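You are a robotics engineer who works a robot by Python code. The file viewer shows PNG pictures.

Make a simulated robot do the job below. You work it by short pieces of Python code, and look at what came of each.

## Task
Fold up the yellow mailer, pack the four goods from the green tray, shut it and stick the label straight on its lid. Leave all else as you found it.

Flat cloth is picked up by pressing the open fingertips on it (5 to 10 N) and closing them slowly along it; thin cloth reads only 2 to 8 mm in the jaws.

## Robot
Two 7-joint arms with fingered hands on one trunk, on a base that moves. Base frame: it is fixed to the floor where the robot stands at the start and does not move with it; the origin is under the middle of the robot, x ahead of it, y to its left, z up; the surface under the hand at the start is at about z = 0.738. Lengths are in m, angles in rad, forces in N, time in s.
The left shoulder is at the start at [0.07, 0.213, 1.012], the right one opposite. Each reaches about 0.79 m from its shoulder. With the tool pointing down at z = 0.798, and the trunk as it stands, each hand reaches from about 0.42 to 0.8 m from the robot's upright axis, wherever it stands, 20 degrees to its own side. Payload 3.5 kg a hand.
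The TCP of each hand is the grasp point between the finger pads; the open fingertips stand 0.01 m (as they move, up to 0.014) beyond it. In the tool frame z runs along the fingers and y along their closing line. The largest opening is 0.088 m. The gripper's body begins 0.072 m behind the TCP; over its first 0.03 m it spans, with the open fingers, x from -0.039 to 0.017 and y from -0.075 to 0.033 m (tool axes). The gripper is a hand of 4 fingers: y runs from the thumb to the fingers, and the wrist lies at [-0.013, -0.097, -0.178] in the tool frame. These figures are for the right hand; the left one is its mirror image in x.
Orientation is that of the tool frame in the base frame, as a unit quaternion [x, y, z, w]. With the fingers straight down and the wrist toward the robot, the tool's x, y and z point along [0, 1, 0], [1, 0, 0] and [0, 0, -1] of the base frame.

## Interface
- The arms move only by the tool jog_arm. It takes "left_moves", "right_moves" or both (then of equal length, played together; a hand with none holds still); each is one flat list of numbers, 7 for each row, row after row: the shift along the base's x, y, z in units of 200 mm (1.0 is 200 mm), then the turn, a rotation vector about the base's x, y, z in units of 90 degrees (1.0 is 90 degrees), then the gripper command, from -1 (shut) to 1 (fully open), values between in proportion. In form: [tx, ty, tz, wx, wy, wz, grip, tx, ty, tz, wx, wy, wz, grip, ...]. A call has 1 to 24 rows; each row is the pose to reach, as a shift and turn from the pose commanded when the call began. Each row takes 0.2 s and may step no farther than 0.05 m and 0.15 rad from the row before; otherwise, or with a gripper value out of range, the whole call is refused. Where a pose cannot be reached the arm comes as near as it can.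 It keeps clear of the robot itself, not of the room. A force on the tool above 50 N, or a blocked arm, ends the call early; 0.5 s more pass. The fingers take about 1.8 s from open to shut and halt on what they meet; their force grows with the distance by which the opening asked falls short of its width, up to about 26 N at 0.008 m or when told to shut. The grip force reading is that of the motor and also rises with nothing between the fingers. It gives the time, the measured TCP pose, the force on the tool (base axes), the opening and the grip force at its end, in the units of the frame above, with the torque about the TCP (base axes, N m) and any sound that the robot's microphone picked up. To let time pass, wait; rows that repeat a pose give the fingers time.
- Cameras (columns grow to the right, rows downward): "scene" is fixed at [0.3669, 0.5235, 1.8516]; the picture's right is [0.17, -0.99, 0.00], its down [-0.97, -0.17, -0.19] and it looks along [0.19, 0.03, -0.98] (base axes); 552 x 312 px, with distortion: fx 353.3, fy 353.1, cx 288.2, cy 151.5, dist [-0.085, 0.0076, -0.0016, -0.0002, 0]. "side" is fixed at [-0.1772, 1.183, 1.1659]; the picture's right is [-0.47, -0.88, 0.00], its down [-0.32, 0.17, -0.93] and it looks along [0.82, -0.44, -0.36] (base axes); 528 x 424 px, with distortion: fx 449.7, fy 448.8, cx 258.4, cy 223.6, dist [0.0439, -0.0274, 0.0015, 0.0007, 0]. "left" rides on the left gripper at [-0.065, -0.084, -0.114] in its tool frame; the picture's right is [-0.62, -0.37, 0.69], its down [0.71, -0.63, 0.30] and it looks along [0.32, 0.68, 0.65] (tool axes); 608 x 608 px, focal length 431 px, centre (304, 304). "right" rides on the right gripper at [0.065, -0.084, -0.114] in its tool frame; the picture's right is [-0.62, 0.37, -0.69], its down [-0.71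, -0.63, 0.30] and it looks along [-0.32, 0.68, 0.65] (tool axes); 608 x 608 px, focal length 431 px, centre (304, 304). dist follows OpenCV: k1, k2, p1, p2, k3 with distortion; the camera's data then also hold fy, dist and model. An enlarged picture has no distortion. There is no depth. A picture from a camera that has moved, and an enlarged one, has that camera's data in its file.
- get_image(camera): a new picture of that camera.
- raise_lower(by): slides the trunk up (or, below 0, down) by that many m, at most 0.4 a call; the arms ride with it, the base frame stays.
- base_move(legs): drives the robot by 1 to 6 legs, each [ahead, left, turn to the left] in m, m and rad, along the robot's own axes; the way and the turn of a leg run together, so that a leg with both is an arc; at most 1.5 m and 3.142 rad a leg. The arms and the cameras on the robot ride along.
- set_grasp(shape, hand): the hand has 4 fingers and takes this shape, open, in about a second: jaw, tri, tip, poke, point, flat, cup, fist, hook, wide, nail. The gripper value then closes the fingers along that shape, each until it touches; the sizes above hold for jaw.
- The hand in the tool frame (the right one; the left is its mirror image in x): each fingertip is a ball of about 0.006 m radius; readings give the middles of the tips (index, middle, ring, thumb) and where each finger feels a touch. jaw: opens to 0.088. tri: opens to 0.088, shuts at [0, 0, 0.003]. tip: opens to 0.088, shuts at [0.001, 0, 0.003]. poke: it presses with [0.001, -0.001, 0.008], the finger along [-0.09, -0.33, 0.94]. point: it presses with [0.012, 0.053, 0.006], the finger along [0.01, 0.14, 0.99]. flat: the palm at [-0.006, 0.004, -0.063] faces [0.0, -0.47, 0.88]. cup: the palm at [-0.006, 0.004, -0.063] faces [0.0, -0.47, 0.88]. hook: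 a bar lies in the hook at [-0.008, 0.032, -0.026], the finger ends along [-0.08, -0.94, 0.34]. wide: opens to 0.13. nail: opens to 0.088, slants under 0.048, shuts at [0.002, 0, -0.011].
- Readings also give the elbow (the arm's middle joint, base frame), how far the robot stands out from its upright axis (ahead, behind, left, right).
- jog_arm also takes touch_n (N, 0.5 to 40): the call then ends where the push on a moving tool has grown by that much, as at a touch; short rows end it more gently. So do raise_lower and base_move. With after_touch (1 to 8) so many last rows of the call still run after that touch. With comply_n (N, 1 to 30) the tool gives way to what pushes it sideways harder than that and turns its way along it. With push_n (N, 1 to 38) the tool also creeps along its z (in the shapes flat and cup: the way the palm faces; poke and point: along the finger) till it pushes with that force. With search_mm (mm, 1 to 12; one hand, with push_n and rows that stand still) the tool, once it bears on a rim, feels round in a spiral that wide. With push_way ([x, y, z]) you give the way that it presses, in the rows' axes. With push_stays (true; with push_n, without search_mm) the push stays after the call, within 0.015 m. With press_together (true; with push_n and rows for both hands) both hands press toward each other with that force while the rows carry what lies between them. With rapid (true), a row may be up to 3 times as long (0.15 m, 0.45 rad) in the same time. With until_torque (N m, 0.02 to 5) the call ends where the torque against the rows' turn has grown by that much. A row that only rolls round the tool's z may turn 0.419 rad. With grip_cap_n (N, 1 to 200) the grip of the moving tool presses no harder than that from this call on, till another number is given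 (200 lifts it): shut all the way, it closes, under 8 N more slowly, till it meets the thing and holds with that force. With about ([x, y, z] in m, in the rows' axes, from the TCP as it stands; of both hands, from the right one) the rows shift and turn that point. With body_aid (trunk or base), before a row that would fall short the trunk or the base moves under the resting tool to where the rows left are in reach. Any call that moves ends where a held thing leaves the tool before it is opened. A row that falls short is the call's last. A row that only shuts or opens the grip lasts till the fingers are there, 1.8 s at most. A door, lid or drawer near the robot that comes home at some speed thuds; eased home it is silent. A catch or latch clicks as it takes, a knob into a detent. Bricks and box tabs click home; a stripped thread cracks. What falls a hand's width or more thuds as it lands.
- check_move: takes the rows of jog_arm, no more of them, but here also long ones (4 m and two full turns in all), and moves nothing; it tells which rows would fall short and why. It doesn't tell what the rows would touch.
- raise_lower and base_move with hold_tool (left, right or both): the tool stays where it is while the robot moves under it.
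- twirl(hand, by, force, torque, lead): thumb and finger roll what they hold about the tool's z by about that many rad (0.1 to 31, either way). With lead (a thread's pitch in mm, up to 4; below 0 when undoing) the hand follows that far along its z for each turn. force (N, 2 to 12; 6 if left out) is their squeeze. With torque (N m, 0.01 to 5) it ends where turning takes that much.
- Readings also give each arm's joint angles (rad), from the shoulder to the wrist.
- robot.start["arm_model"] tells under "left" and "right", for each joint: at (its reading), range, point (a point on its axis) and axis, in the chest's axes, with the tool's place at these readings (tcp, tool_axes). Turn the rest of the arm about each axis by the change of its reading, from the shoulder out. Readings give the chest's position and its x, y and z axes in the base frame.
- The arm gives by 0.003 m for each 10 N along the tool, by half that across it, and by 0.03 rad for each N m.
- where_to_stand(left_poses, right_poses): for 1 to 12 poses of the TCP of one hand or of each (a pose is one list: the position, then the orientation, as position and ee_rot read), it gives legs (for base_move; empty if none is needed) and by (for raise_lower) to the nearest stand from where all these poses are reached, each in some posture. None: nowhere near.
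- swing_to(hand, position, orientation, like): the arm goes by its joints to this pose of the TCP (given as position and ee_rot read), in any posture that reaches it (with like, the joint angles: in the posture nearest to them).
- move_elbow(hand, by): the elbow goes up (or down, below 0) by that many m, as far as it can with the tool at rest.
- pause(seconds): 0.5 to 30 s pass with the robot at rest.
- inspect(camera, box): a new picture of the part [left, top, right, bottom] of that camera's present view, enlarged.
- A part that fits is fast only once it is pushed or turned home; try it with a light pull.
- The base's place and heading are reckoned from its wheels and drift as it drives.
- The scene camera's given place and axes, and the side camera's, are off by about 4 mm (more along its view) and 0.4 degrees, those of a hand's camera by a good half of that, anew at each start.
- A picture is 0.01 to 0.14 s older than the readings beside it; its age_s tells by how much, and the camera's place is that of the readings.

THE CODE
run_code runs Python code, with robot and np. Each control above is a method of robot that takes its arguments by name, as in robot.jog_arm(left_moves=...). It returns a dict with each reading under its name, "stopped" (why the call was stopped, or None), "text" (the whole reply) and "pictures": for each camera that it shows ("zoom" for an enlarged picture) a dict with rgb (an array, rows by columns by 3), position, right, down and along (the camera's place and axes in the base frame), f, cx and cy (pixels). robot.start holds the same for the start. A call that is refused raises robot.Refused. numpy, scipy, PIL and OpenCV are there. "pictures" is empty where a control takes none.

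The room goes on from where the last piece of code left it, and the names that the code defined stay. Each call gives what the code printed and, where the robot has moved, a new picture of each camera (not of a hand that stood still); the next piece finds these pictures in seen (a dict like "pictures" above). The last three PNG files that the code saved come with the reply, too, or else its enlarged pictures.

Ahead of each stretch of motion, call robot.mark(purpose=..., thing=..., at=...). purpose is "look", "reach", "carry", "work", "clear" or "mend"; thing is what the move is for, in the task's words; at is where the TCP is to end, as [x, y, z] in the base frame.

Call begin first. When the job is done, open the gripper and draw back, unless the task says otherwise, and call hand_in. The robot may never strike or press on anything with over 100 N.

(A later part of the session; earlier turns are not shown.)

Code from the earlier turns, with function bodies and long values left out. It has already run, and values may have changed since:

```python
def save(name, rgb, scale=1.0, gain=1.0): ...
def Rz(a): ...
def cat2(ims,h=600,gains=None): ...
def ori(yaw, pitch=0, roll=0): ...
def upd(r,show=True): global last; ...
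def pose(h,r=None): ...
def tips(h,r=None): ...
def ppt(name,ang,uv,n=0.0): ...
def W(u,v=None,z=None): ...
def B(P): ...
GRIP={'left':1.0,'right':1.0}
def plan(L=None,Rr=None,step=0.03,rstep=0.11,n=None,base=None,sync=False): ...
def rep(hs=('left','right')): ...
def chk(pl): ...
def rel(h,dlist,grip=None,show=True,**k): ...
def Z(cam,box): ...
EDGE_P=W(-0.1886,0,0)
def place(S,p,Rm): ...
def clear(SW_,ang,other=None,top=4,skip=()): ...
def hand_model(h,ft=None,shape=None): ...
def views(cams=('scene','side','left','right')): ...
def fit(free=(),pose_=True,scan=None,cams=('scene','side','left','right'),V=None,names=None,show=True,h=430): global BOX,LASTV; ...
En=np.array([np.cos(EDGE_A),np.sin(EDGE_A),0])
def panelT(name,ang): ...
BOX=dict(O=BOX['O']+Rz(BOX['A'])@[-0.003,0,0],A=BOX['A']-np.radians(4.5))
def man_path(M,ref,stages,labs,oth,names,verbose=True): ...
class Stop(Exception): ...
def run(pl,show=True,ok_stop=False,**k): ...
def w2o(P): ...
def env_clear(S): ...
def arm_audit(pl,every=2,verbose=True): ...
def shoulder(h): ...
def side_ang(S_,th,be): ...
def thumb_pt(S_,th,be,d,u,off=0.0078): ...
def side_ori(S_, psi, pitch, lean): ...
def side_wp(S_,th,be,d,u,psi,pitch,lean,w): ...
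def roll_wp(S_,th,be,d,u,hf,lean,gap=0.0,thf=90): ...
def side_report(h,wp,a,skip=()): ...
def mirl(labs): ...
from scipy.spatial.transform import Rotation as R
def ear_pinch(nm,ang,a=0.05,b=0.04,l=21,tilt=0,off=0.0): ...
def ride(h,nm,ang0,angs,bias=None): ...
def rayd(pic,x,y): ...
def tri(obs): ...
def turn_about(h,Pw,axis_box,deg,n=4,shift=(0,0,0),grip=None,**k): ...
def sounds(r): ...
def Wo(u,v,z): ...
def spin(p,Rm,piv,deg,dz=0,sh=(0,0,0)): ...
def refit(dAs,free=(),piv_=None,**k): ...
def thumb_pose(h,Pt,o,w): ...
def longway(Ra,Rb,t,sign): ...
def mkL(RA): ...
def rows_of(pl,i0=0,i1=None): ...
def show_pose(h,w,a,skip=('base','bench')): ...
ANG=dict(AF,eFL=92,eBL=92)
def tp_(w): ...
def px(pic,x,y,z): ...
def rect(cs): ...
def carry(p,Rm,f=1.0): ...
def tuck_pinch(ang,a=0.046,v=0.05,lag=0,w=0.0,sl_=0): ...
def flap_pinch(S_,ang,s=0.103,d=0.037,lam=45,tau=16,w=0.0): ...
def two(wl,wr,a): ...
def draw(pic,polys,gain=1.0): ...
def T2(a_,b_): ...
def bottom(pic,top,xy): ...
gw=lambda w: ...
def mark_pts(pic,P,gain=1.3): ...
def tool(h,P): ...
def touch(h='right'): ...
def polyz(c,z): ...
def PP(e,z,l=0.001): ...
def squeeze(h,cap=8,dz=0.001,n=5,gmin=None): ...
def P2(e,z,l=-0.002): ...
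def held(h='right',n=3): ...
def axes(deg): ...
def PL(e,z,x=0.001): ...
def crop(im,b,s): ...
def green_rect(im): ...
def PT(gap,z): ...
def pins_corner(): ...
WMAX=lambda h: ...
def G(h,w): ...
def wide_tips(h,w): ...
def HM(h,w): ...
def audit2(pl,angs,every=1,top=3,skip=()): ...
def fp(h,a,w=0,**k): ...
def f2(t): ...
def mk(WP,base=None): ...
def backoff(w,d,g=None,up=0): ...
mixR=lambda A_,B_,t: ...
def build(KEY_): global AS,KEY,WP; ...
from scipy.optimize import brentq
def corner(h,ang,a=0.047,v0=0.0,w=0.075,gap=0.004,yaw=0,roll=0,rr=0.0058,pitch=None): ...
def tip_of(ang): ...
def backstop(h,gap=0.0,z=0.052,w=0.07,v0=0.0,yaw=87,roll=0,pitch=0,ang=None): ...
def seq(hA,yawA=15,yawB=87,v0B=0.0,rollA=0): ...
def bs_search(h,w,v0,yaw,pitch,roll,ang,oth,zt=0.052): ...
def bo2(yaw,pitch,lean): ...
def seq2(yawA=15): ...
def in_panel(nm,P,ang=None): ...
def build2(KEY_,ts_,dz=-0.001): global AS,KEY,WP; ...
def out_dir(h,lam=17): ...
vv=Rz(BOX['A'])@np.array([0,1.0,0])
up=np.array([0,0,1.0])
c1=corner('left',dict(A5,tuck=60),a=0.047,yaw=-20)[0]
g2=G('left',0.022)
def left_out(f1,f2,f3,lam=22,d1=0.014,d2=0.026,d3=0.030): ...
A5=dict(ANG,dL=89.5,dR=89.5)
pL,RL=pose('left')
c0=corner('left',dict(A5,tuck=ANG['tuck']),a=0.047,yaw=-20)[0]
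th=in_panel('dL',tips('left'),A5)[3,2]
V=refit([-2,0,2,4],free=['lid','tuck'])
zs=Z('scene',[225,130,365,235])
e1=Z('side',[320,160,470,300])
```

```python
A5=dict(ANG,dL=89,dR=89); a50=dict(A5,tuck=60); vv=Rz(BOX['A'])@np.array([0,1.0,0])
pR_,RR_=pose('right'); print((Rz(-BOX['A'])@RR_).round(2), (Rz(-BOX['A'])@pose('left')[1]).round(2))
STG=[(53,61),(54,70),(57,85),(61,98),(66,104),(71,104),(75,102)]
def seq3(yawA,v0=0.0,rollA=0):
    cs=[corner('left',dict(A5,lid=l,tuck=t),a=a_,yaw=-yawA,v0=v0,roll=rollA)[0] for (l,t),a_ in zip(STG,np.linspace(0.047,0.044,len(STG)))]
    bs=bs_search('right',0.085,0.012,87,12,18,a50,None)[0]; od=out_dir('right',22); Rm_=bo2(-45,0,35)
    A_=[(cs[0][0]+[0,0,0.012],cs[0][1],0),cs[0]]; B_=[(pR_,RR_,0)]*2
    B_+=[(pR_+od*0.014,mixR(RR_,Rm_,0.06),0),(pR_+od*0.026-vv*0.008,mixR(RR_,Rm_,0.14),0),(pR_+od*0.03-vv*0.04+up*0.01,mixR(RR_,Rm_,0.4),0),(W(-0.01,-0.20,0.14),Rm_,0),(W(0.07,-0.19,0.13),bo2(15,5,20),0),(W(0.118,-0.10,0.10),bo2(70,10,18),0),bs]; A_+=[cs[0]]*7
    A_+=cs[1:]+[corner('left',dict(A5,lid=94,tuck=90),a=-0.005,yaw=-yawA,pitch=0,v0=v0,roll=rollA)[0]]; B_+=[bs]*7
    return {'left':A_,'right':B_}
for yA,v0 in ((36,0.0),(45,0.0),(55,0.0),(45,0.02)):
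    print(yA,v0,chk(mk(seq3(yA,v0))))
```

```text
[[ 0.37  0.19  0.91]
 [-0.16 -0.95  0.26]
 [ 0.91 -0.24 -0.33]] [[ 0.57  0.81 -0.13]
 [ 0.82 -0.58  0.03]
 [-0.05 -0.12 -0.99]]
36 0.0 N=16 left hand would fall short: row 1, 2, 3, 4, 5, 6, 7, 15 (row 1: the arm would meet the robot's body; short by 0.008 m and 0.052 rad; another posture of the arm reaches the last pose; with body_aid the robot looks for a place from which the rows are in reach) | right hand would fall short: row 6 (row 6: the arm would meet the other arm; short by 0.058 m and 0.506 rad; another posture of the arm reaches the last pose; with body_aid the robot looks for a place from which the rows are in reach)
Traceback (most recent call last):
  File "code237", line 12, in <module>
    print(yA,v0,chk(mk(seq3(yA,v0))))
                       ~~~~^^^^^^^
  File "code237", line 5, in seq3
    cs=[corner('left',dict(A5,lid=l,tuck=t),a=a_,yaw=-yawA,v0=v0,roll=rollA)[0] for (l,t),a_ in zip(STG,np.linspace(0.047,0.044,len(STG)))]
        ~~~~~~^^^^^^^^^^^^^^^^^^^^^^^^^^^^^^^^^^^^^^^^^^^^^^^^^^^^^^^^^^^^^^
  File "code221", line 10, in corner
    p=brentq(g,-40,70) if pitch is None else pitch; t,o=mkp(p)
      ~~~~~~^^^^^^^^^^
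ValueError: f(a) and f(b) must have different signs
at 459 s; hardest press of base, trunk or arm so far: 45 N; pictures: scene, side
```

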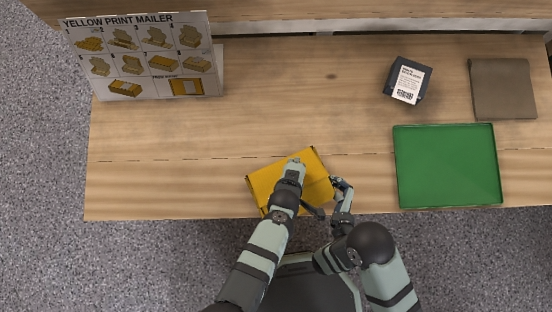

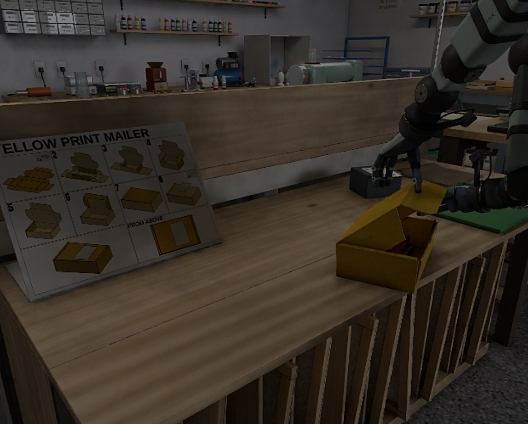

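```python
def corner2(ang,a=0.047,v0=0.0,w=0.075,gap=0.004,yaw=-36,tilt=0,rr=0.0058,pitch=None,ft=None):
    ft=wide_tips('left',w) if ft is None else ft; C=ppt('tuck',ang,(0.288+a,v0),-(0.0011+rr))[0]+[0,0,0.0011]; Rl,tl=panelT('lid',ang)
    def mkp(p):
        o=R.from_euler('y',-np.radians(p)).as_matrix()@R.from_euler('x',-np.radians(tilt)).as_matrix()@ori(yaw,0,0); return C-o@ft[3],o
    def g(p):
        t,o=mkp(p); L=(ft[:3]@o.T+t-[0,0,0.0011]-tl)@Rl; return (-L[:,2]).min()-0.0011-0.0065-gap
    if pitch is None:
        ps=np.arange(60,-40,-1.0); gs=np.array([g(p) for p in ps]); k=np.argmax(gs<0); pitch=brentq(g,ps[k],ps[k-1]) if gs.min()<0 and k>0 else ps[gs.argmin()]
    t,o=mkp(pitch); return (W(t),Rz(BOX['A'])@o,G('left',w)),pitch
def seq3(yaw,tilt,v0=0.0,verbose=False):
    cp=[corner2(dict(A5,lid=l,tuck=t),a=a_,yaw=yaw,tilt=tilt,v0=v0) for (l,t),a_ in zip(STG,np.linspace(0.047,0.044,len(STG)))]; cs=[c_[0] for c_ in cp]
    print('  pitches',[round(c_[1]) for c_ in cp],'wrist',B(cs[0][0]+cs[0][1]@[0.013,-0.097,-0.178]).round(3))
    if verbose:
        for c_,(l,t) in zip(cs,STG): print('  ',l,t,clear(place(HM('left',0.075),c_[0],c_[1]),dict(A5,lid=l,tuck=t),top=4,skip=('base',)))
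    bs=bs_search('right',0.085,0.012,87,12,18,a50,None)[0]; od=out_dir('right',22); Rm_=bo2(-55,0,35)
    A_=[(cs[0][0]+[0,0,0.012],cs[0][1],0),cs[0]]; B_=[(pR_,RR_,0)]*2
    B_+=[(pR_+od*0.014,mixR(RR_,Rm_,0.06),0),(pR_+od*0.026-vv*0.008,mixR(RR_,Rm_,0.14),0),(pR_+od*0.03-vv*0.05+up*0.01,mixR(RR_,Rm_,0.4),0),(W(-0.01,-0.23,0.13),Rm_,0),(W(0.07,-0.20,0.12),bo2(5,5,20),0),(W(0.118,-0.10,0.10),bo2(70,10,18),0),bs]; A_+=[cs[0]]*7
    A_+=cs[1:]+[corner2(dict(A5,lid=94,tuck=90),a=-0.005,yaw=yaw,tilt=tilt,pitch=0,v0=v0)[0]]; B_+=[bs]*7
    return {'left':A_,'right':B_}
for yaw,tilt in ((-36,15),(-45,0),(-45,12),(-30,25),(-55,0)):
    print(yaw,tilt); print(chk(mk(seq3(yaw,tilt)))[:420])
```

```text
-36 15
  pitches [-7, -2, 7, 12, 16, 20, 24] wrist [-0.091  0.087  0.323]
N=16 every row is in reach
-45 0
  pitches [18, 26, 42, 51, 51, 54, 56] wrist [-0.158  0.047  0.32 ]
N=16 left hand would fall short: row 1, 2, 3, 4, 5, 12, 13, 14, 15, 16 (row 1: the arm would meet the robot's body; short by 0.021 m and 0.244 rad; another posture of the arm reaches the last pose; with body_aid the robot looks for a place from which the rows are in reach) | right hand would fall short: row 5 (row 5: the arm would meet the other arm; short by 0.035 m and 0.192 rad; another posture of the arm reaches 
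-45 12
  pitches [2, 10, -39, -39, 32, 36, 39] wrist [-0.111  0.084  0.322]
N=16 every row is in reach
-30 25
  pitches [-15, -10, -4, 1, 5, 10, 14] wrist [-0.077  0.111  0.309]
N=16 every row is in reach
-55 0
  pitches [-39, -39, -39, -39, -39, -39, -39] wrist [0.022 0.051 0.309]
N=16 every row is in reach
at 459 s; hardest press of base, trunk or arm so far: 45 N; pictures: scene, side
```

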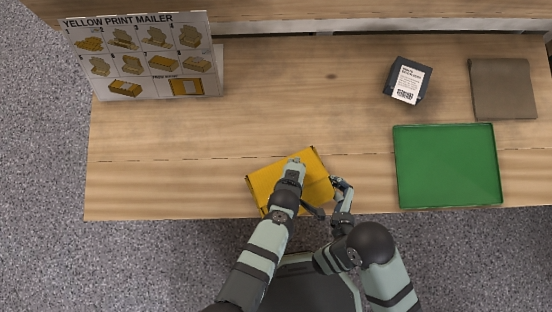

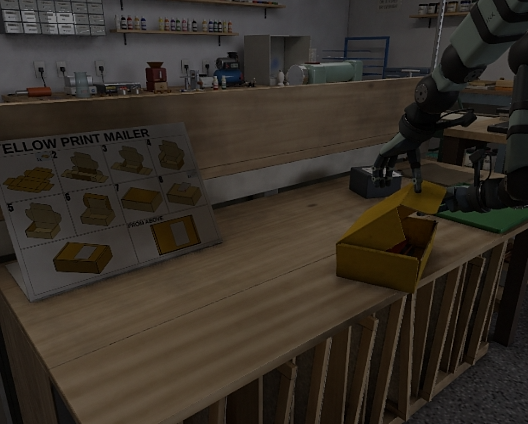

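```python
s=seq3(-36,15,verbose=True)
c0=corner2(dict(A5,tuck=ANG['tuck']),a=0.047,yaw=-36,tilt=15,pitch=-8)[0]; c1=corner2(dict(A5,tuck=62),a=0.047,yaw=-36,tilt=15,pitch=-5)[0]
pl=plan(L=[(c0[0]+up*0.005,c0[1],c0[2]),(c0[0],c0[1]),(c1[0],c1[1])],step=0.008,rstep=0.08); c_=chk(pl); print(c_); audit2(pl,A5,skip=('base','bench'),top=3)
if 'every row' in c_:
    robot.mark(purpose='reach',thing='tuck flap of the lid',at=[float(x) for x in c1[0]])
    r=run(pl,ok_stop=True); touch('left'); print('right',last['right_contact_force'],last['right_torque'])
    ANG['tuck']=61; fit(['lid','tuck'],V=views(),h=330)
    print((in_panel('tuck',tips('left'))-[0.288,0,0]).round(4).tolist(),(in_panel('lid',tips('left'))-[0.143,0,0]).round(4).tolist())
```

```text
pitches [-7, -2, 7, 12, 16, 20, 24] wrist [-0.091  0.087  0.323]
   53 61 thumb/tuck -0 index/lid 5 middle/lid 7 ring/lid 11
   54 70 thumb/tuck -0 index/lid 4 middle/lid 8 ring/lid 13
   57 85 thumb/tuck -0 index/lid 4 middle/lid 8 ring/lid 14
   61 98 thumb/tuck -0 index/lid 5 middle/lid 9 ring/lid 14
   66 104 thumb/tuck -0 index/lid 5 middle/lid 8 ring/lid 14
   71 104 thumb/tuck -0 index/lid 5 middle/lid 8 thumb/front 14
   75 102 thumb/tuck -0 index/lid 4 thumb/front 7 middle/lid 8
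N=6 every row is in reach
0 l: thumb/tuck 4 thumb/lid 16 index/lid 22
1 l: thumb/tuck 4 index/lid 19 thumb/lid 22
2 l: thumb/tuck 4 index/lid 16 middle/lid 19
3 l: thumb/tuck 4 index/lid 13 middle/lid 15
4 l: thumb/tuck 2 index/lid 8 middle/lid 11
5 l: thumb/tuck -6 index/lid 6 middle/lid 9
t 461.1 stopped: None ["left joints allow a turn about the tool's z of: [4.014, -0.524]", 'hardest press of base, trunk or arm so far: 45 N', 'stops so far: 1']
  left tcp [-0.0381 -0.0237  0.161 ] idx [-0.0063 -0.053   0.1627] thb [-0.0741 -0.0001  0.1551] F [-0.8 -0.5  1. ] w 0.0761 g 0.1 q [ 2.51 -0.1   0.51  2.    0.07  0.22  0.15] {'left_touch': [None, None, None, [0.0021, -0.0442, 0.008]]}
  right tcp [-0.0297 -0.1044  0.1067] F [-1.  -1.   0.2]
  tips [[-0.0054, 0.0428, 0.0033], [0.0088, 0.0443, 0.0031], [0.0232, 0.044, 0.0013], [-0.0004, -0.0434, 0.0026]] 
  touch [None, None, None, [0.0021, -0.0442, 0.008]]
right [-0.2, -1.4, 0.2] [-0.09, -0.04, -0.08]
box [0.4614 0.5323] 35.36 moved [0.3 0. ] 0.02 {'front': 88.1, 'eFL': 90.0, 'eFR': 90.5, 'back': 85.7, 'lid': 53.5, 'dR': 89.0, 'eBR': 90.5, 'eBL': 90.0, 'tuck': 61.4, 'oR': 90.0, 'rR': 90.0, 'iR': 89.5, 'oL': 90.0, 'rL': 90.0, 'iL': 90.0, 'dL': 89.0} med 0.56 n 265
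[[-0.0215, -0.053, 0.0096], [-0.029, -0.0427, 0.016], [-0.0358, -0.0308, 0.0208], [0.0447, -0.0001, -0.0072]] [[0.1263, -0.053, -0.0142], [0.1171, -0.0427, -0.0177], [0.1096, -0.0308, -0.0215], [0.1727, -0.0001, 0.0358]]
at 461 s; hardest press of base, trunk or arm so far: 45 N; pictures: scene, left, side, fit.png
```

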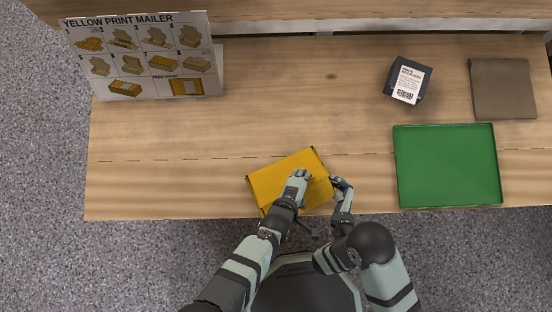

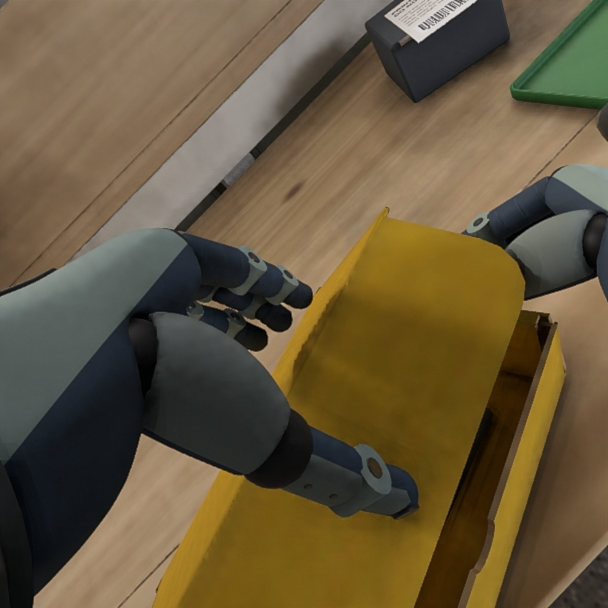

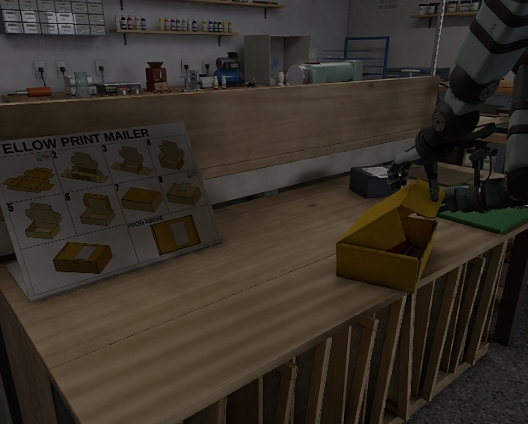

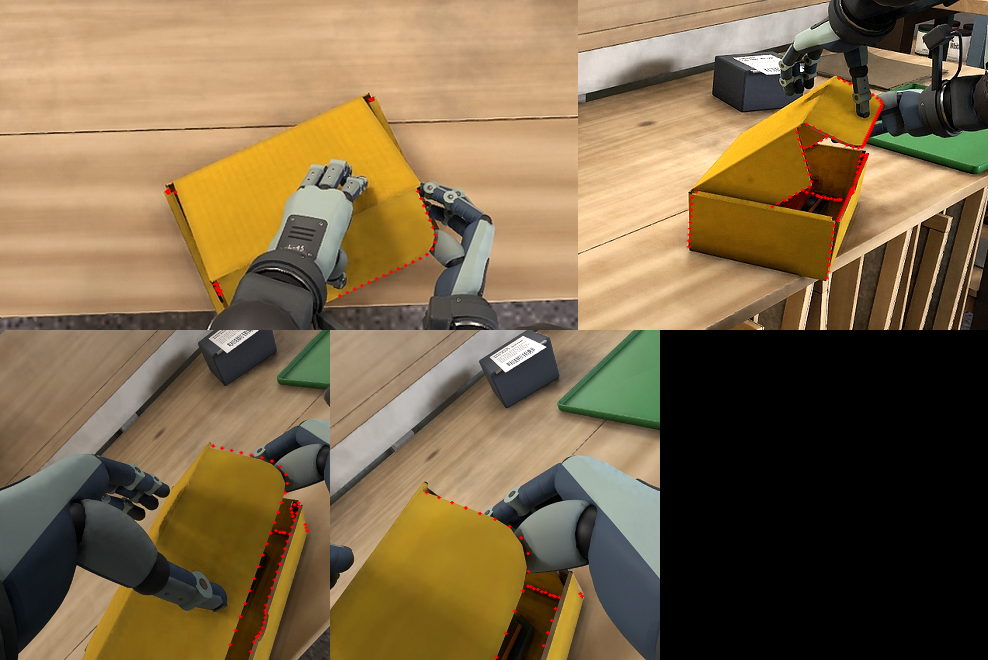

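```python
A5=dict(ANG); pR_,RR_=pose('right'); g3=G('right',0.024)
bsr=bs_search('right',0.085,0.014,87,12,18,A5,None); bs=bsr[0]; print(bsr[1:4],bsr[4].round(3))
od=out_dir('right',30); Rm_=bo2(-55,0,35); uu=Rz(BOX['A'])@np.array([1.0,0,0])
def right_out(pR_,RR_):
    wp=[(pR_+od*0.014-vv*0.001,mixR(RR_,Rm_,0.05),g3),(pR_+od*0.025-vv*0.008,mixR(RR_,Rm_,0.12),g3),(pR_+od*0.028-vv*0.05+up*0.004,mixR(RR_,Rm_,0.4),g3),(W(-0.005,-0.215,0.125),Rm_,G('right',0.04)),(W(0.07,-0.195,0.12),bo2(5,5,20),G('right',0.065)),(W(0.120,-0.105,0.098),bo2(68,10,18),G('right',0.085)),(bs[0]+uu*0.014+up*0.012-vv*0.008,bs[1]),(bs[0]+uu*0.007,bs[1])]
    g_=GRIP['right']; GRIP['right']=g3; p_=plan(Rr=wp,step=0.02,rstep=0.135,base={'right':(pR_,RR_)}); GRIP['right']=g_; return p_
plR=right_out(pR_-vv*0.004,RR_); print(chk(plR)); audit2(mk({'right':[(pR_-vv*0.004,RR_,g3)]}),A5,skip=('base','bench'),top=4); audit2(plR,A5,every=1,skip=('base',),top=3); arm_audit(plR)
print(min(env_clear(np.vstack(list(place(HM('right',0.08),P_,R_).values()))) for P_,R_ in zip(plR['right']['P'],plR['right']['R'])))
```

```text
(np.float64(0.007858003064791126), 'lid', {'index': 0.1, 'middle': 15.4, 'ring': 30.1, 'thumb': 1.3}) [[ 0.096  0.014  0.052]
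 [ 0.109  0.013  0.057]
 [ 0.121  0.012  0.064]
 [ 0.102 -0.081  0.033]]
N=29 every row is in reach
0 r: thumb/tuck -1 thumb/dR 5 ring/rR 7 ring/oR 7
0 r: thumb/tuck 1 thumb/dR 4 ring/rR 14
1 r: thumb/dR 7 thumb/tuck 13 ring/oR 31
2 r: thumb/dR 22 thumb/tuck 26 thumb/rR 40
3 r: thumb/dR 36 thumb/tuck 37 thumb/rR 47
4 r: thumb/tuck 44 thumb/dR 46 wrist/tuck 54
5 r: thumb/tuck 53 wrist/tuck 53 thumb/dR 56
6 r: wrist/tuck 56 cam/tuck 62 thumb/tuck 64
7 r: cam/tuck 52 cam/lid 54 cam/dR 61
8 r: cam/tuck 47 cam/lid 50 cam/dR 57
9 r: cam/tuck 42 cam/lid 46 cam/dR 53
10 r: cam/tuck 37 cam/lid 42 cam/dR 49
11 r: cam/tuck 33 cam/lid 40 cam/dR 47
12 r: cam/tuck 30 cam/lid 37 cam/dR 44
13 r: cam/tuck 29 cam/lid 36 cam/dR 43
14 r: cam/tuck 30 cam/lid 36 cam/dR 42
15 r: cam/tuck 33 cam/lid 37 cam/dR 42
16 r: cam/tuck 34 cam/lid 38 cam/dR 43
17 r: cam/tuck 36 cam/lid 40 cam/dR 44
18 r: cam/tuck 39 cam/lid 41 cam/dR 45
19 r: cam/lid 43 cam/tuck 43 cam/dR 47
20 r: cam/lid 46 cam/dR 48 cam/tuck 48
21 r: thumb/oR 47 thumb/rR 47 cam/lid 49
22 r: thumb/oR 43 thumb/rR 44 thumb/back 44
23 r: thumb/oR 41 thumb/back 41 thumb/eBR 42
24 r: thumb/back 33 thumb/oR 34 thumb/eBR 34
25 r: thumb/back 23 thumb/eBR 24 thumb/oR 25
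26 r: thumb/back 19 thumb/lid 19 thumb/eBR 20
27 r: thumb/lid 18 thumb/back 18 index/lid 19
28 r: thumb/lid 6 thumb/back 6 index/lid 7
right arm clearance 150 mm ('bench', 28) lowest wrist 0.185
(np.float64(0.027825470275857918), 'bench')
at 461 s; hardest press of base, trunk or arm so far: 45 N; pictures: scene, side
```

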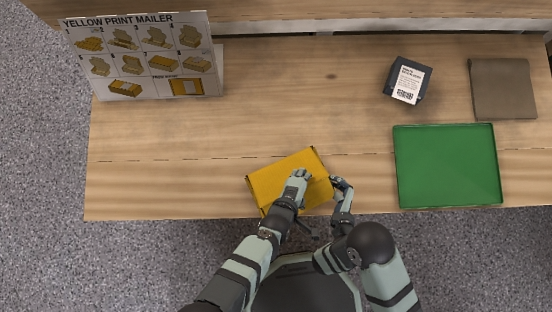

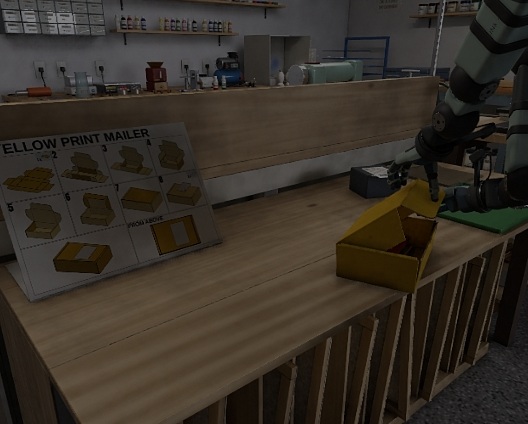

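```python
robot.mark(purpose='reach',thing='back wall of the mailer, to steady it',at=[float(x) for x in bs[0]])
g3=G('right',0.022)
r=rel('right',[(0,-0.002,-0.001)],grip=g3); touch('right'); print((in_panel('dR',tips('right'))-[0.143,-0.103,0]).round(4).tolist())
if last['right_gripper_width']>0.012:
    pR_,RR_=pose('right'); plR=right_out(pR_-vv*0.0,RR_)
    for k in range(2): plR['right']['P'][k]-=vv*0.002
    r=run(plR,ok_stop=True); touch('left'); fit(['lid','tuck','back'],V=views(),h=330)
    print('right',(in_panel('back',tips('right'))-[0.0745,0,0]).round(4).tolist())
    print((in_panel('tuck',tips('left'))-[0.288,0,0]).round(4).tolist())
```

```text
t 461.8 stopped: None ["right joints allow a turn about the tool's z of: [2.793, 0.0]", 'hardest press of base, trunk or arm so far: 45 N', 'stops so far: 1']
  left tcp [-0.038  -0.024   0.1612] F [-0.9  0.5  0.6]
  right tcp [-0.0312 -0.1044  0.1063] idx [-0.0246 -0.1088  0.1084] thb [-0.0294 -0.0968  0.1074] F [ 0.1 -1.6  0.6] w 0.0002 g 0.2 q [ 1.97 -0.24  0.47  2.17  1.42  0.97  2.82] {'right_touch': [[0.0041, 0.0, 0.0058], [-0.0089, 0.0028, 0.0036], None, [0.0007, -0.0027, 0.0016]]}
  tips [[0.0051, 0.0049, 0.0041], [-0.009, 0.0076, 0.0023], [-0.0214, -0.0038, -0.0025], [0.0004, -0.0071, 0.0033]] 
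  touch [[0.0041, 0.0, 0.0058], [-0.0089, 0.0028, 0.0036], None, [0.0007, -0.0027, 0.0016]]
[[0.1044, -0.0387, -0.0051], [0.1008, -0.0527, -0.0056], [0.1047, -0.065, 0.0062], [0.1074, -0.0424, 0.0069]]
at 462 s; hardest press of base, trunk or arm so far: 45 N; pictures: scene, left, side
```

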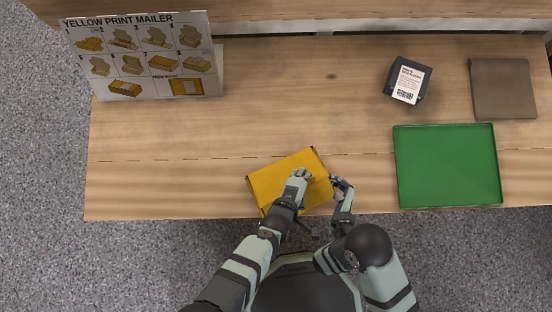

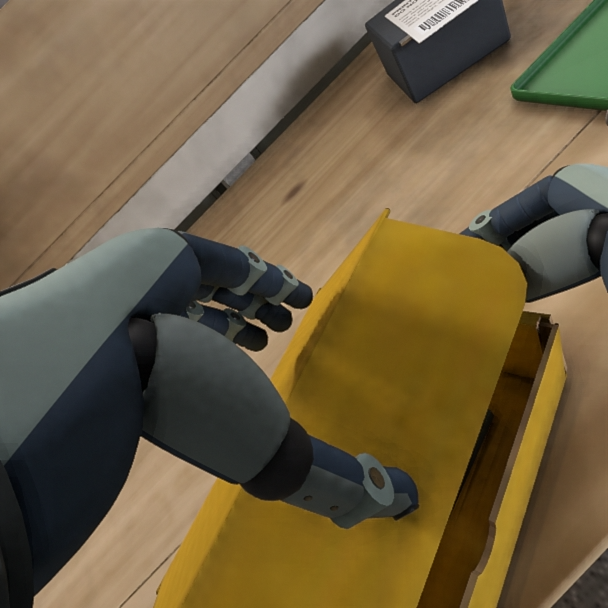

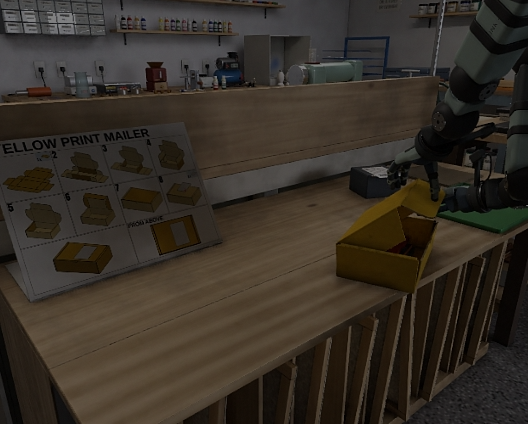

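```python
r=robot.pause(seconds=0.6); upd(r,False); rep(); touch('right'); touch('left'); L_=in_panel('dR',tips('right'))-[0.143,-0.103,0]; print(L_.round(4).tolist())
if last['right_gripper_width']>0.012 and L_[3,2]>0.008:
    pR_,RR_=pose('right'); plR=right_out(pR_,RR_)
    for k in range(2): plR['right']['P'][k]-=vv*0.002
    r=run(plR,ok_stop=True); touch('left'); fit(['lid','tuck','back'],V=views(),h=330)
    print('right',(in_panel('back',tips('right'))-[0.0745,0,0]).round(4).tolist())
    print((in_panel('tuck',tips('left'))-[0.288,0,0]).round(4).tolist())
```

```text
t 462.9 stopped: None ['hardest press of base, trunk or arm so far: 45 N', 'stops so far: 1']
  left tcp [-0.0377 -0.0241  0.1621] idx [-0.0058 -0.0534  0.1637] thb [-0.0735  0.0001  0.156 ] F [-0.4 -0.8  1.6] w 0.0754 g 0.0 q [ 2.51 -0.1   0.52  2.    0.07  0.22  0.15] {'left_touch': [None, None, None, [0.0027, -0.0445, 0.008]]}
  right tcp [-0.0311 -0.1049  0.1067] idx [-0.0225 -0.1204  0.106 ] thb [-0.0331 -0.0876  0.1104] F [-0.2  0.1  0.9] w 0.0227 g 0.0 q [ 1.97 -0.23  0.47  2.17  1.42  0.97  2.82] {}
  tips [[0.0051, 0.0166, 0.0038], [-0.0088, 0.0168, 0.0028], [-0.0231, 0.0172, -0.0002], [-0.0002, -0.0177, 0.0016]] 
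  touch None
  tips [[-0.0054, 0.0428, 0.0033], [0.0088, 0.0443, 0.0031], [0.0232, 0.044, 0.0013], [0.0004, -0.0436, 0.0026]] 
  touch [None, None, None, [0.0027, -0.0445, 0.008]]
[[0.1012, -0.0393, -0.0167], [0.0977, -0.0526, -0.0147], [0.0958, -0.067, -0.0133], [0.1122, -0.0423, 0.0161]]
t 469.8 stopped: None ["right joints allow a turn about the tool's z of: [0.175, 0.0]", 'hardest press of base, trunk or arm so far: 45 N', 'stops so far: 1']
  left tcp [-0.0393 -0.0259  0.1613] F [-0.2  0.   1. ]
  right tcp [ 0.1063 -0.0331  0.046 ] idx [0.1009 0.0143 0.0528] thb [ 0.108  -0.0798  0.0334] F [ 0.  -0.6 -0.6] w 0.0868 g 0.0 q [ 1.41  0.04  0.6   0.32 -0.72 -1.06 -1.44] {}
  tips [[-0.0054, 0.0428, 0.0033], [0.0088, 0.0443, 0.0031], [0.0232, 0.044, 0.0013], [0.0004, -0.0436, 0.0026]] 
  touch [None, None, None, [0.0019, -0.0437, 0.008]]
box [0.4604 0.5329] 35.31 moved [-0.4  1.1] -0.05 {'front': 88.1, 'eFL': 90.0, 'eFR': 90.5, 'back': 85.5, 'lid': 53.1, 'dR': 89.0, 'eBR': 90.5, 'eBL': 90.0, 'tuck': 62.4, 'oR': 90.0, 'rR': 90.0, 'iR': 89.5, 'oL': 90.0, 'rL': 90.0, 'iL': 90.0, 'dL': 89.0} med 0.62 n 243
right [[0.0536, 0.0132, -0.0227], [0.0581, 0.0127, -0.0362], [0.0657, 0.0124, -0.0486], [0.0349, -0.0808, -0.0313]]
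[[-0.0194, -0.0564, 0.01], [-0.0269, -0.0461, 0.0165], [-0.0337, -0.0342, 0.0212], [0.0465, -0.0028, -0.0068]]
at 470 s; hardest press of base, trunk or arm so far: 45 N; pictures: scene, right, left, side, fit.png
```

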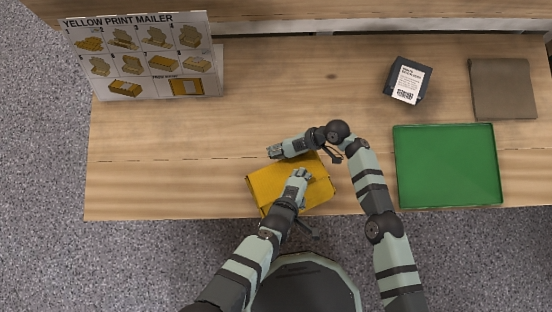

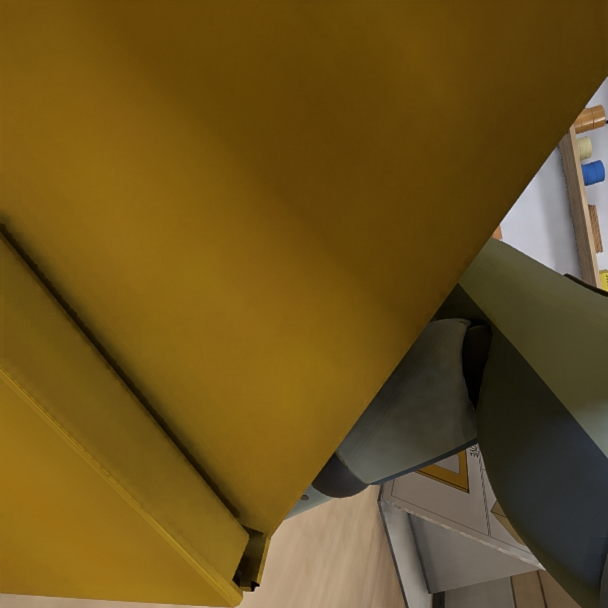

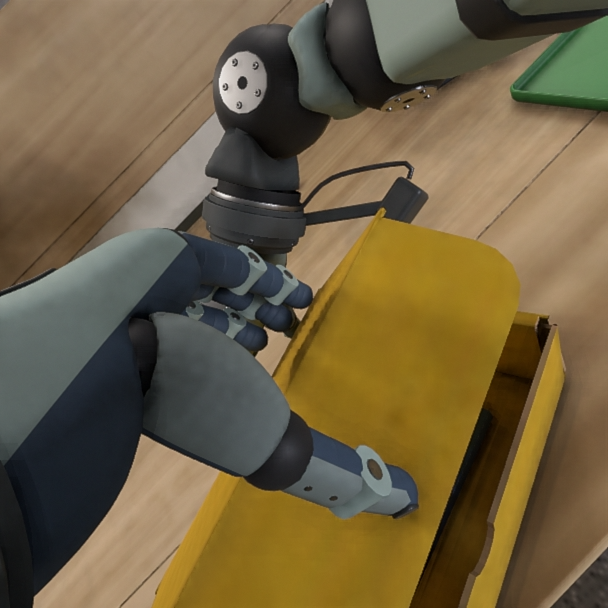

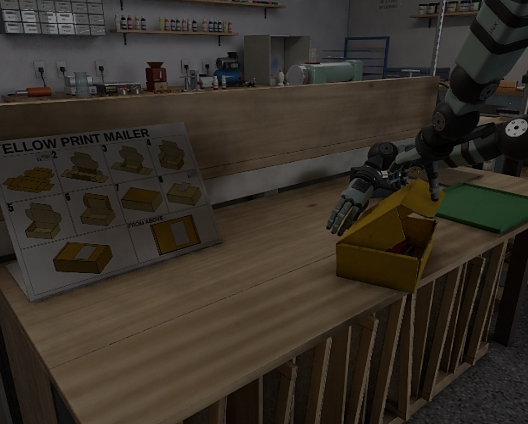

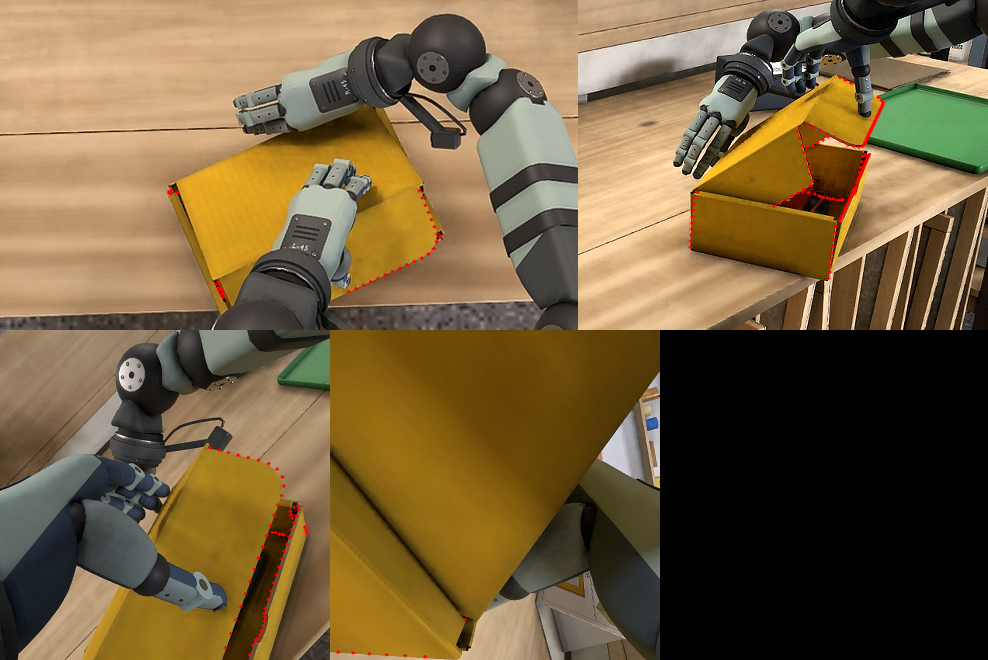

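```python
A5=dict(ANG); ftL=np.array(last['left_fingertips'])
print(clear(place(hand_model('right'),*pose('right')),A5,top=4,skip=('base',)))
STG=[(54.5,71),(57,85),(60,96),(62.5,102)]
cp=[corner2(dict(A5,lid=l,tuck=t),a=a_,yaw=-36,tilt=15,v0=-0.002,ft=ftL,gap=0.005) for (l,t),a_ in zip(STG,np.linspace(0.046,0.0445,len(STG)))]; print([round(c_[1],1) for c_ in cp])
pR_,RR_=pose('right'); uu=Rz(BOX['A'])@np.array([1.0,0,0])
pl=plan(L=[(c_[0][0],c_[0][1],GRIP['left']) for c_ in cp],Rr=[(pR_-uu*0.0055,RR_)],step=0.006,rstep=0.05); 
pl['right']['P'][:]=pR_-uu*0.0055; pl['right']['P'][0]=pR_-uu*0.003
c_=chk(pl); print(c_)
if 'every row' in c_:
    robot.mark(purpose='work',thing='tuck flap of the lid',at=[float(x) for x in cp[-1][0][0]])
    r=run(pl,ok_stop=True); touch('left'); touch('right'); ANG.update(lid=62.5,tuck=99); fit(['lid','tuck','back','front'],V=views(),h=330)
    print((in_panel('tuck',tips('left'))-[0.288,0,0]).round(4).tolist(),(in_panel('lid',tips('left'))-[0.143,0,0]).round(4).tolist()); print('tip',tip_of(ANG))
    e1=Z('side',[350,190,460,295]); save('b.png',cat2([e1],h=800,gains=[2.8]))
```

```text
thumb/lid 5 thumb/back 5 index/lid 6 index/back 6
[0.8, 8.5, 12.7, 14.3]
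N=8 every row is in reach
t 471.9 stopped: None ["left joints allow a turn about the tool's z of: [2.618, -0.349]", "right joints allow a turn about the tool's z of: [1.222, -0.175]", 'hardest press of base, trunk or arm so far: 45 N', 'stops so far: 1']
  left tcp [-0.0342 -0.0257  0.1235] idx [-0.0048 -0.0551  0.1355] thb [-0.0682 -0.0014  0.1063] F [-2.2  0.6  2.6] w 0.0749 g 0.1 q [ 2.35 -0.19  0.61  2.09  0.38  0.72  0.15] {'left_touch': [None, None, None, [0.0022, -0.0426, 0.005]]}
  right tcp [ 0.1018 -0.0354  0.0452] idx [0.0965 0.012  0.0517] thb [ 0.1025 -0.0848  0.0333] F [2.2 0.2 1.5] w 0.0867 g 0.0 q [ 1.42  0.05  0.53  0.35 -0.8  -1.01 -1.38] {'right_touch': [None, None, None, [0.0114, -0.0368, -0.042]]}
  tips [[-0.0054, 0.0428, 0.0033], [0.0088, 0.0443, 0.0031], [0.0232, 0.044, 0.0013], [-0.0011, -0.0452, 0.0019]] 
  touch [None, None, None, [0.0022, -0.0426, 0.005]]
  tips [[0.0055, 0.0478, 0.0024], [-0.0087, 0.0478, 0.0034], [-0.0231, 0.0487, 0.0013], [0.0005, -0.0508, 0.0008]] 
  touch [None, None, None, [0.0114, -0.0368, -0.042]]
box [0.4609 0.5331] 35.27 moved [ 0.4 -0.2] -0.04 {'front': 86.3, 'eFL': 90.0, 'eFR': 90.5, 'back': 86.0, 'lid': 62.2, 'dR': 89.0, 'eBR': 90.5, 'eBL': 90.0, 'tuck': 98.5, 'oR': 90.0, 'rR': 90.0, 'iR': 89.5, 'oL': 90.0, 'rL': 90.0, 'iL': 90.0, 'dL': 89.0} med 0.69 n 259
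[[-0.0058, -0.055, 0.0397], [-0.0095, -0.0447, 0.0489], [-0.0134, -0.0328, 0.0563], [0.0462, -0.0013, -0.007]] [[0.1066, -0.055, -0.0116], [0.0981, -0.0447, -0.0166], [0.0913, -0.0328, -0.0215], [0.1451, -0.0013, 0.0467]]
tip [-0.0685  0.      0.089 ]
at 472 s; hardest press of base, trunk or arm so far: 45 N; pictures: scene, right, left, side, fit.png, b.png
```

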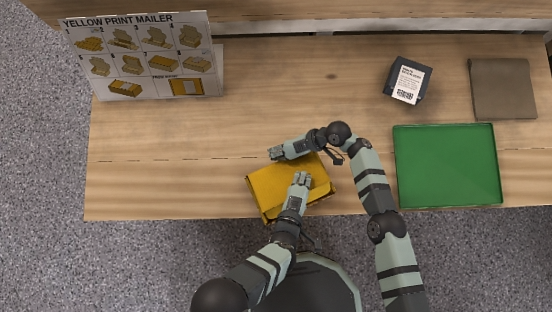

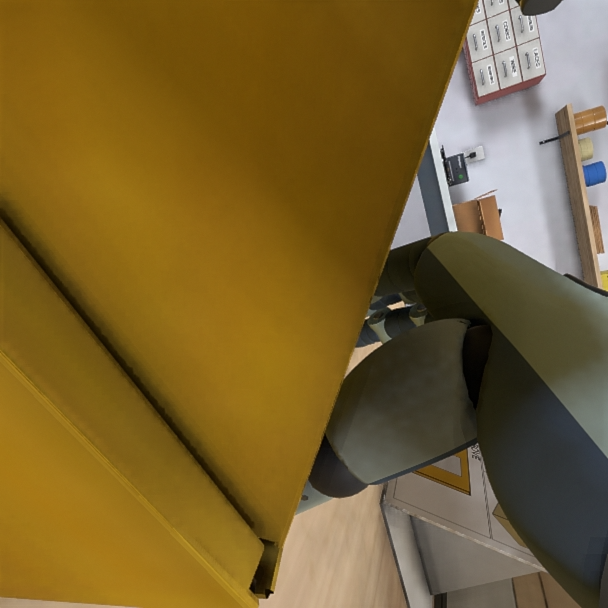

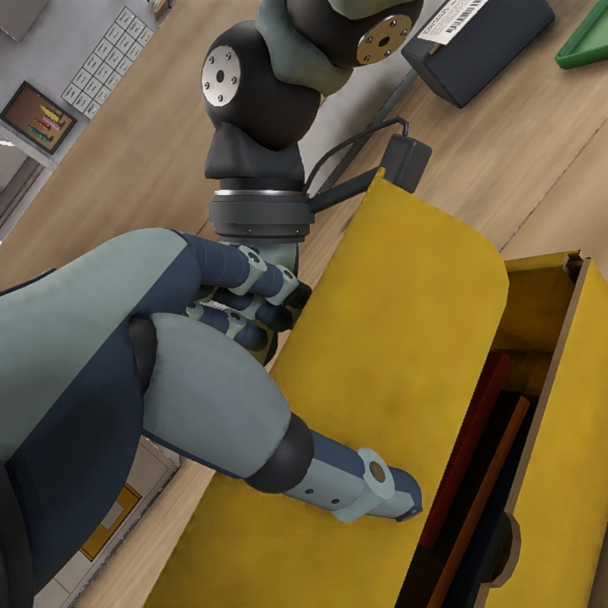

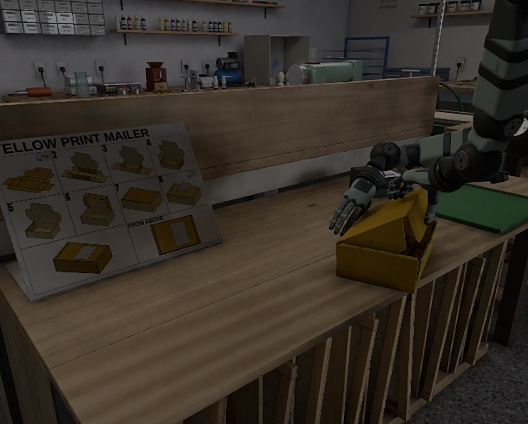

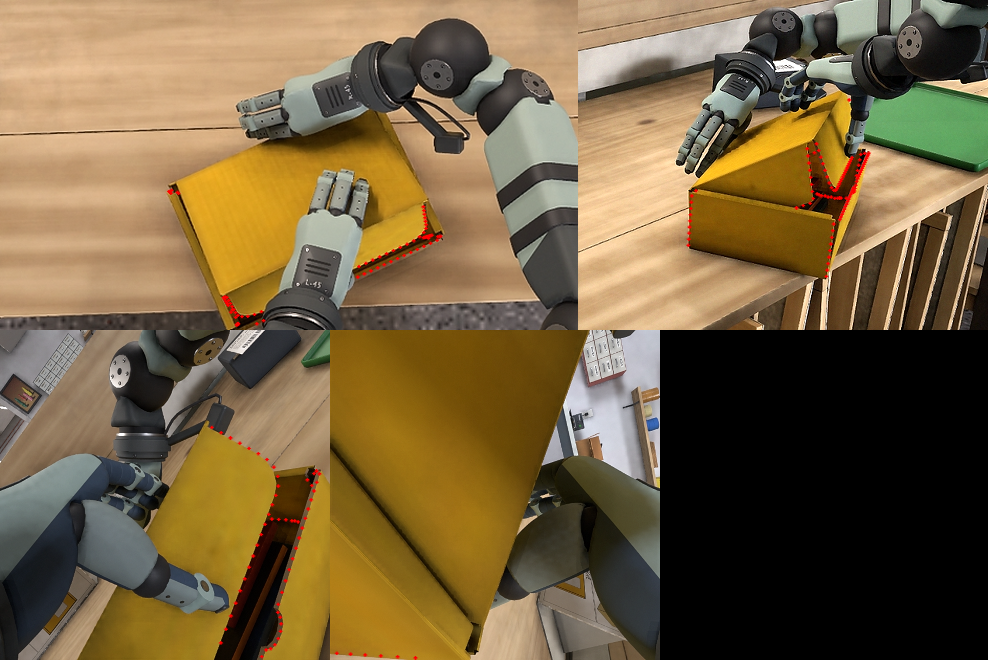

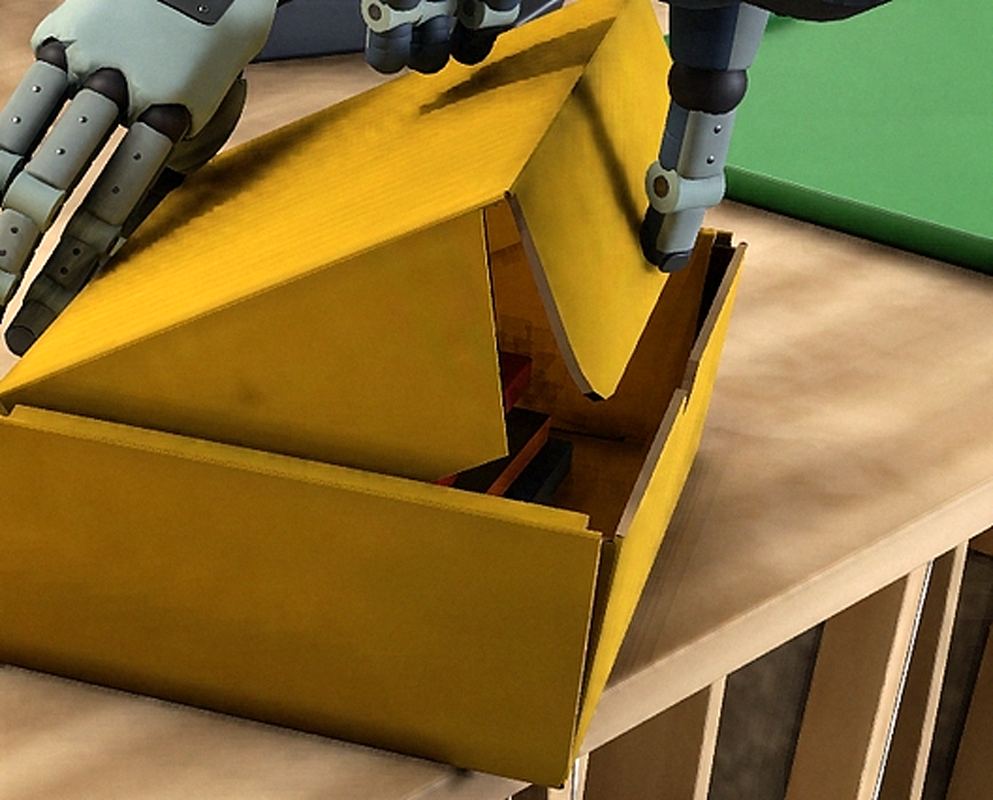

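```python
A5=dict(ANG); ftL=np.array(last['left_fingertips']); pL,RL=pose('left')
a_now=in_panel('tuck',tips('left'))[3]-[0.288,0,0]
cp=[corner2(dict(A5,lid=l,tuck=t),a=a_now[0],yaw=-36,tilt=15,v0=-0.001,ft=ftL,gap=g_,rr=-a_now[2]-0.0011) for l,t,g_ in ((66,100,0.004),(70,100,0.003),(73.5,100,0.0))]; print([round(c_[1],1) for c_ in cp])
c_now=corner2(A5,a=a_now[0],yaw=-36,tilt=15,v0=a_now[1],ft=ftL,gap=0.004,rr=-a_now[2]-0.0011); print('model vs measured',(B(c_now[0][0])-B(pL)).round(4),round(c_now[1],1))
for c_,l in zip(cp,(66,70,73.5)): print(clear(place(hand_model('left'),c_[0][0],c_[0][1]),dict(A5,lid=l,tuck=100),top=4,skip=('base',)),tip_of(dict(A5,lid=l,tuck=100)).round(4))
pl=plan(L=[(c_[0][0],c_[0][1],GRIP['left']) for c_ in cp],step=0.006,rstep=0.05); c_=chk(pl); print(c_)
if 'every row' in c_:
    robot.mark(purpose='work',thing='lid of the mailer',at=[float(x) for x in cp[-1][0][0]])
    r=run(pl,ok_stop=True); touch('left'); ANG.update(lid=73.5,tuck=100); fit(['lid','tuck','back','front'],V=views(),h=330)
    print((in_panel('tuck',tips('left'))-[0.288,0,0]).round(4).tolist(),(in_panel('lid',tips('left'))-[0.143,0,0]).round(4).tolist()); print('tip',tip_of(ANG))
    e1=Z('side',[350,190,460,295]); save('b.png',cat2([e1],h=800,gains=[2.8]))
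```

```text
[17.9, 20.5, 19.9]
model vs measured [-0. -0.  0.] 14.1
thumb/tuck -0 index/lid 5 middle/lid 10 ring/lid 15 [-0.0679  0.      0.0785]
thumb/tuck -0 index/lid 4 middle/lid 8 ring/lid 13 [-0.0682  0.      0.0682]
thumb/tuck -0 index/lid 1 middle/lid 5 thumb/front 7 [-0.0678  0.      0.0592]
N=5 every row is in reach
t 473.4 stopped: None ["left joints allow a turn about the tool's z of: [0.0, -0.698]", 'hardest press of base, trunk or arm so far: 45 N', 'stops so far: 1']
  left tcp [-0.0381 -0.0259  0.0973] idx [-0.0086 -0.0561  0.1135] thb [-0.0691 -0.0002  0.0766] F [-3.2 -0.2  2.6] w 0.0746 g 0.0 q [ 2.19 -0.2   0.69  2.08  0.64  0.92  0.2 ] {'left_touch': [[-0.0054, 0.0422, 0.0058], None, None, [0.0043, -0.0408, 0.0047]]}
  right tcp [ 0.1018 -0.0358  0.0454] F [ 1.9 -0.   1.6]
  tips [[-0.0051, 0.0449, 0.003], [0.0088, 0.0443, 0.0031], [0.0232, 0.044, 0.0013], [0.0006, -0.0452, 0.0017]] 
  touch [[-0.0054, 0.0422, 0.0058], None, None, [0.0043, -0.0408, 0.0047]]
box [0.4617 0.5328] 35.3 moved [ 0.5 -0.7] 0.03 {'front': 86.3, 'eFL': 90.0, 'eFR': 90.5, 'back': 84.5, 'lid': 76.1, 'dR': 89.0, 'eBR': 90.5, 'eBL': 90.0, 'tuck': 99.1, 'oR': 90.0, 'rR': 90.0, 'iR': 89.5, 'oL': 90.0, 'rL': 90.0, 'iL': 90.0, 'dL': 89.0} med 0.58 n 210
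[[-0.0045, -0.0554, 0.0466], [-0.0058, -0.0442, 0.0547], [-0.0089, -0.0323, 0.0624], [0.0427, 0.0005, -0.0064]] [[0.0997, -0.0554, -0.0118], [0.0919, -0.0442, -0.0144], [0.0848, -0.0323, -0.0186], [0.1445, 0.0005, 0.0432]]
tip [-0.0668  0.      0.0565]
at 473 s; hardest press of base, trunk or arm so far: 45 N; pictures: scene, right, left, side, fit.png, b.png
```

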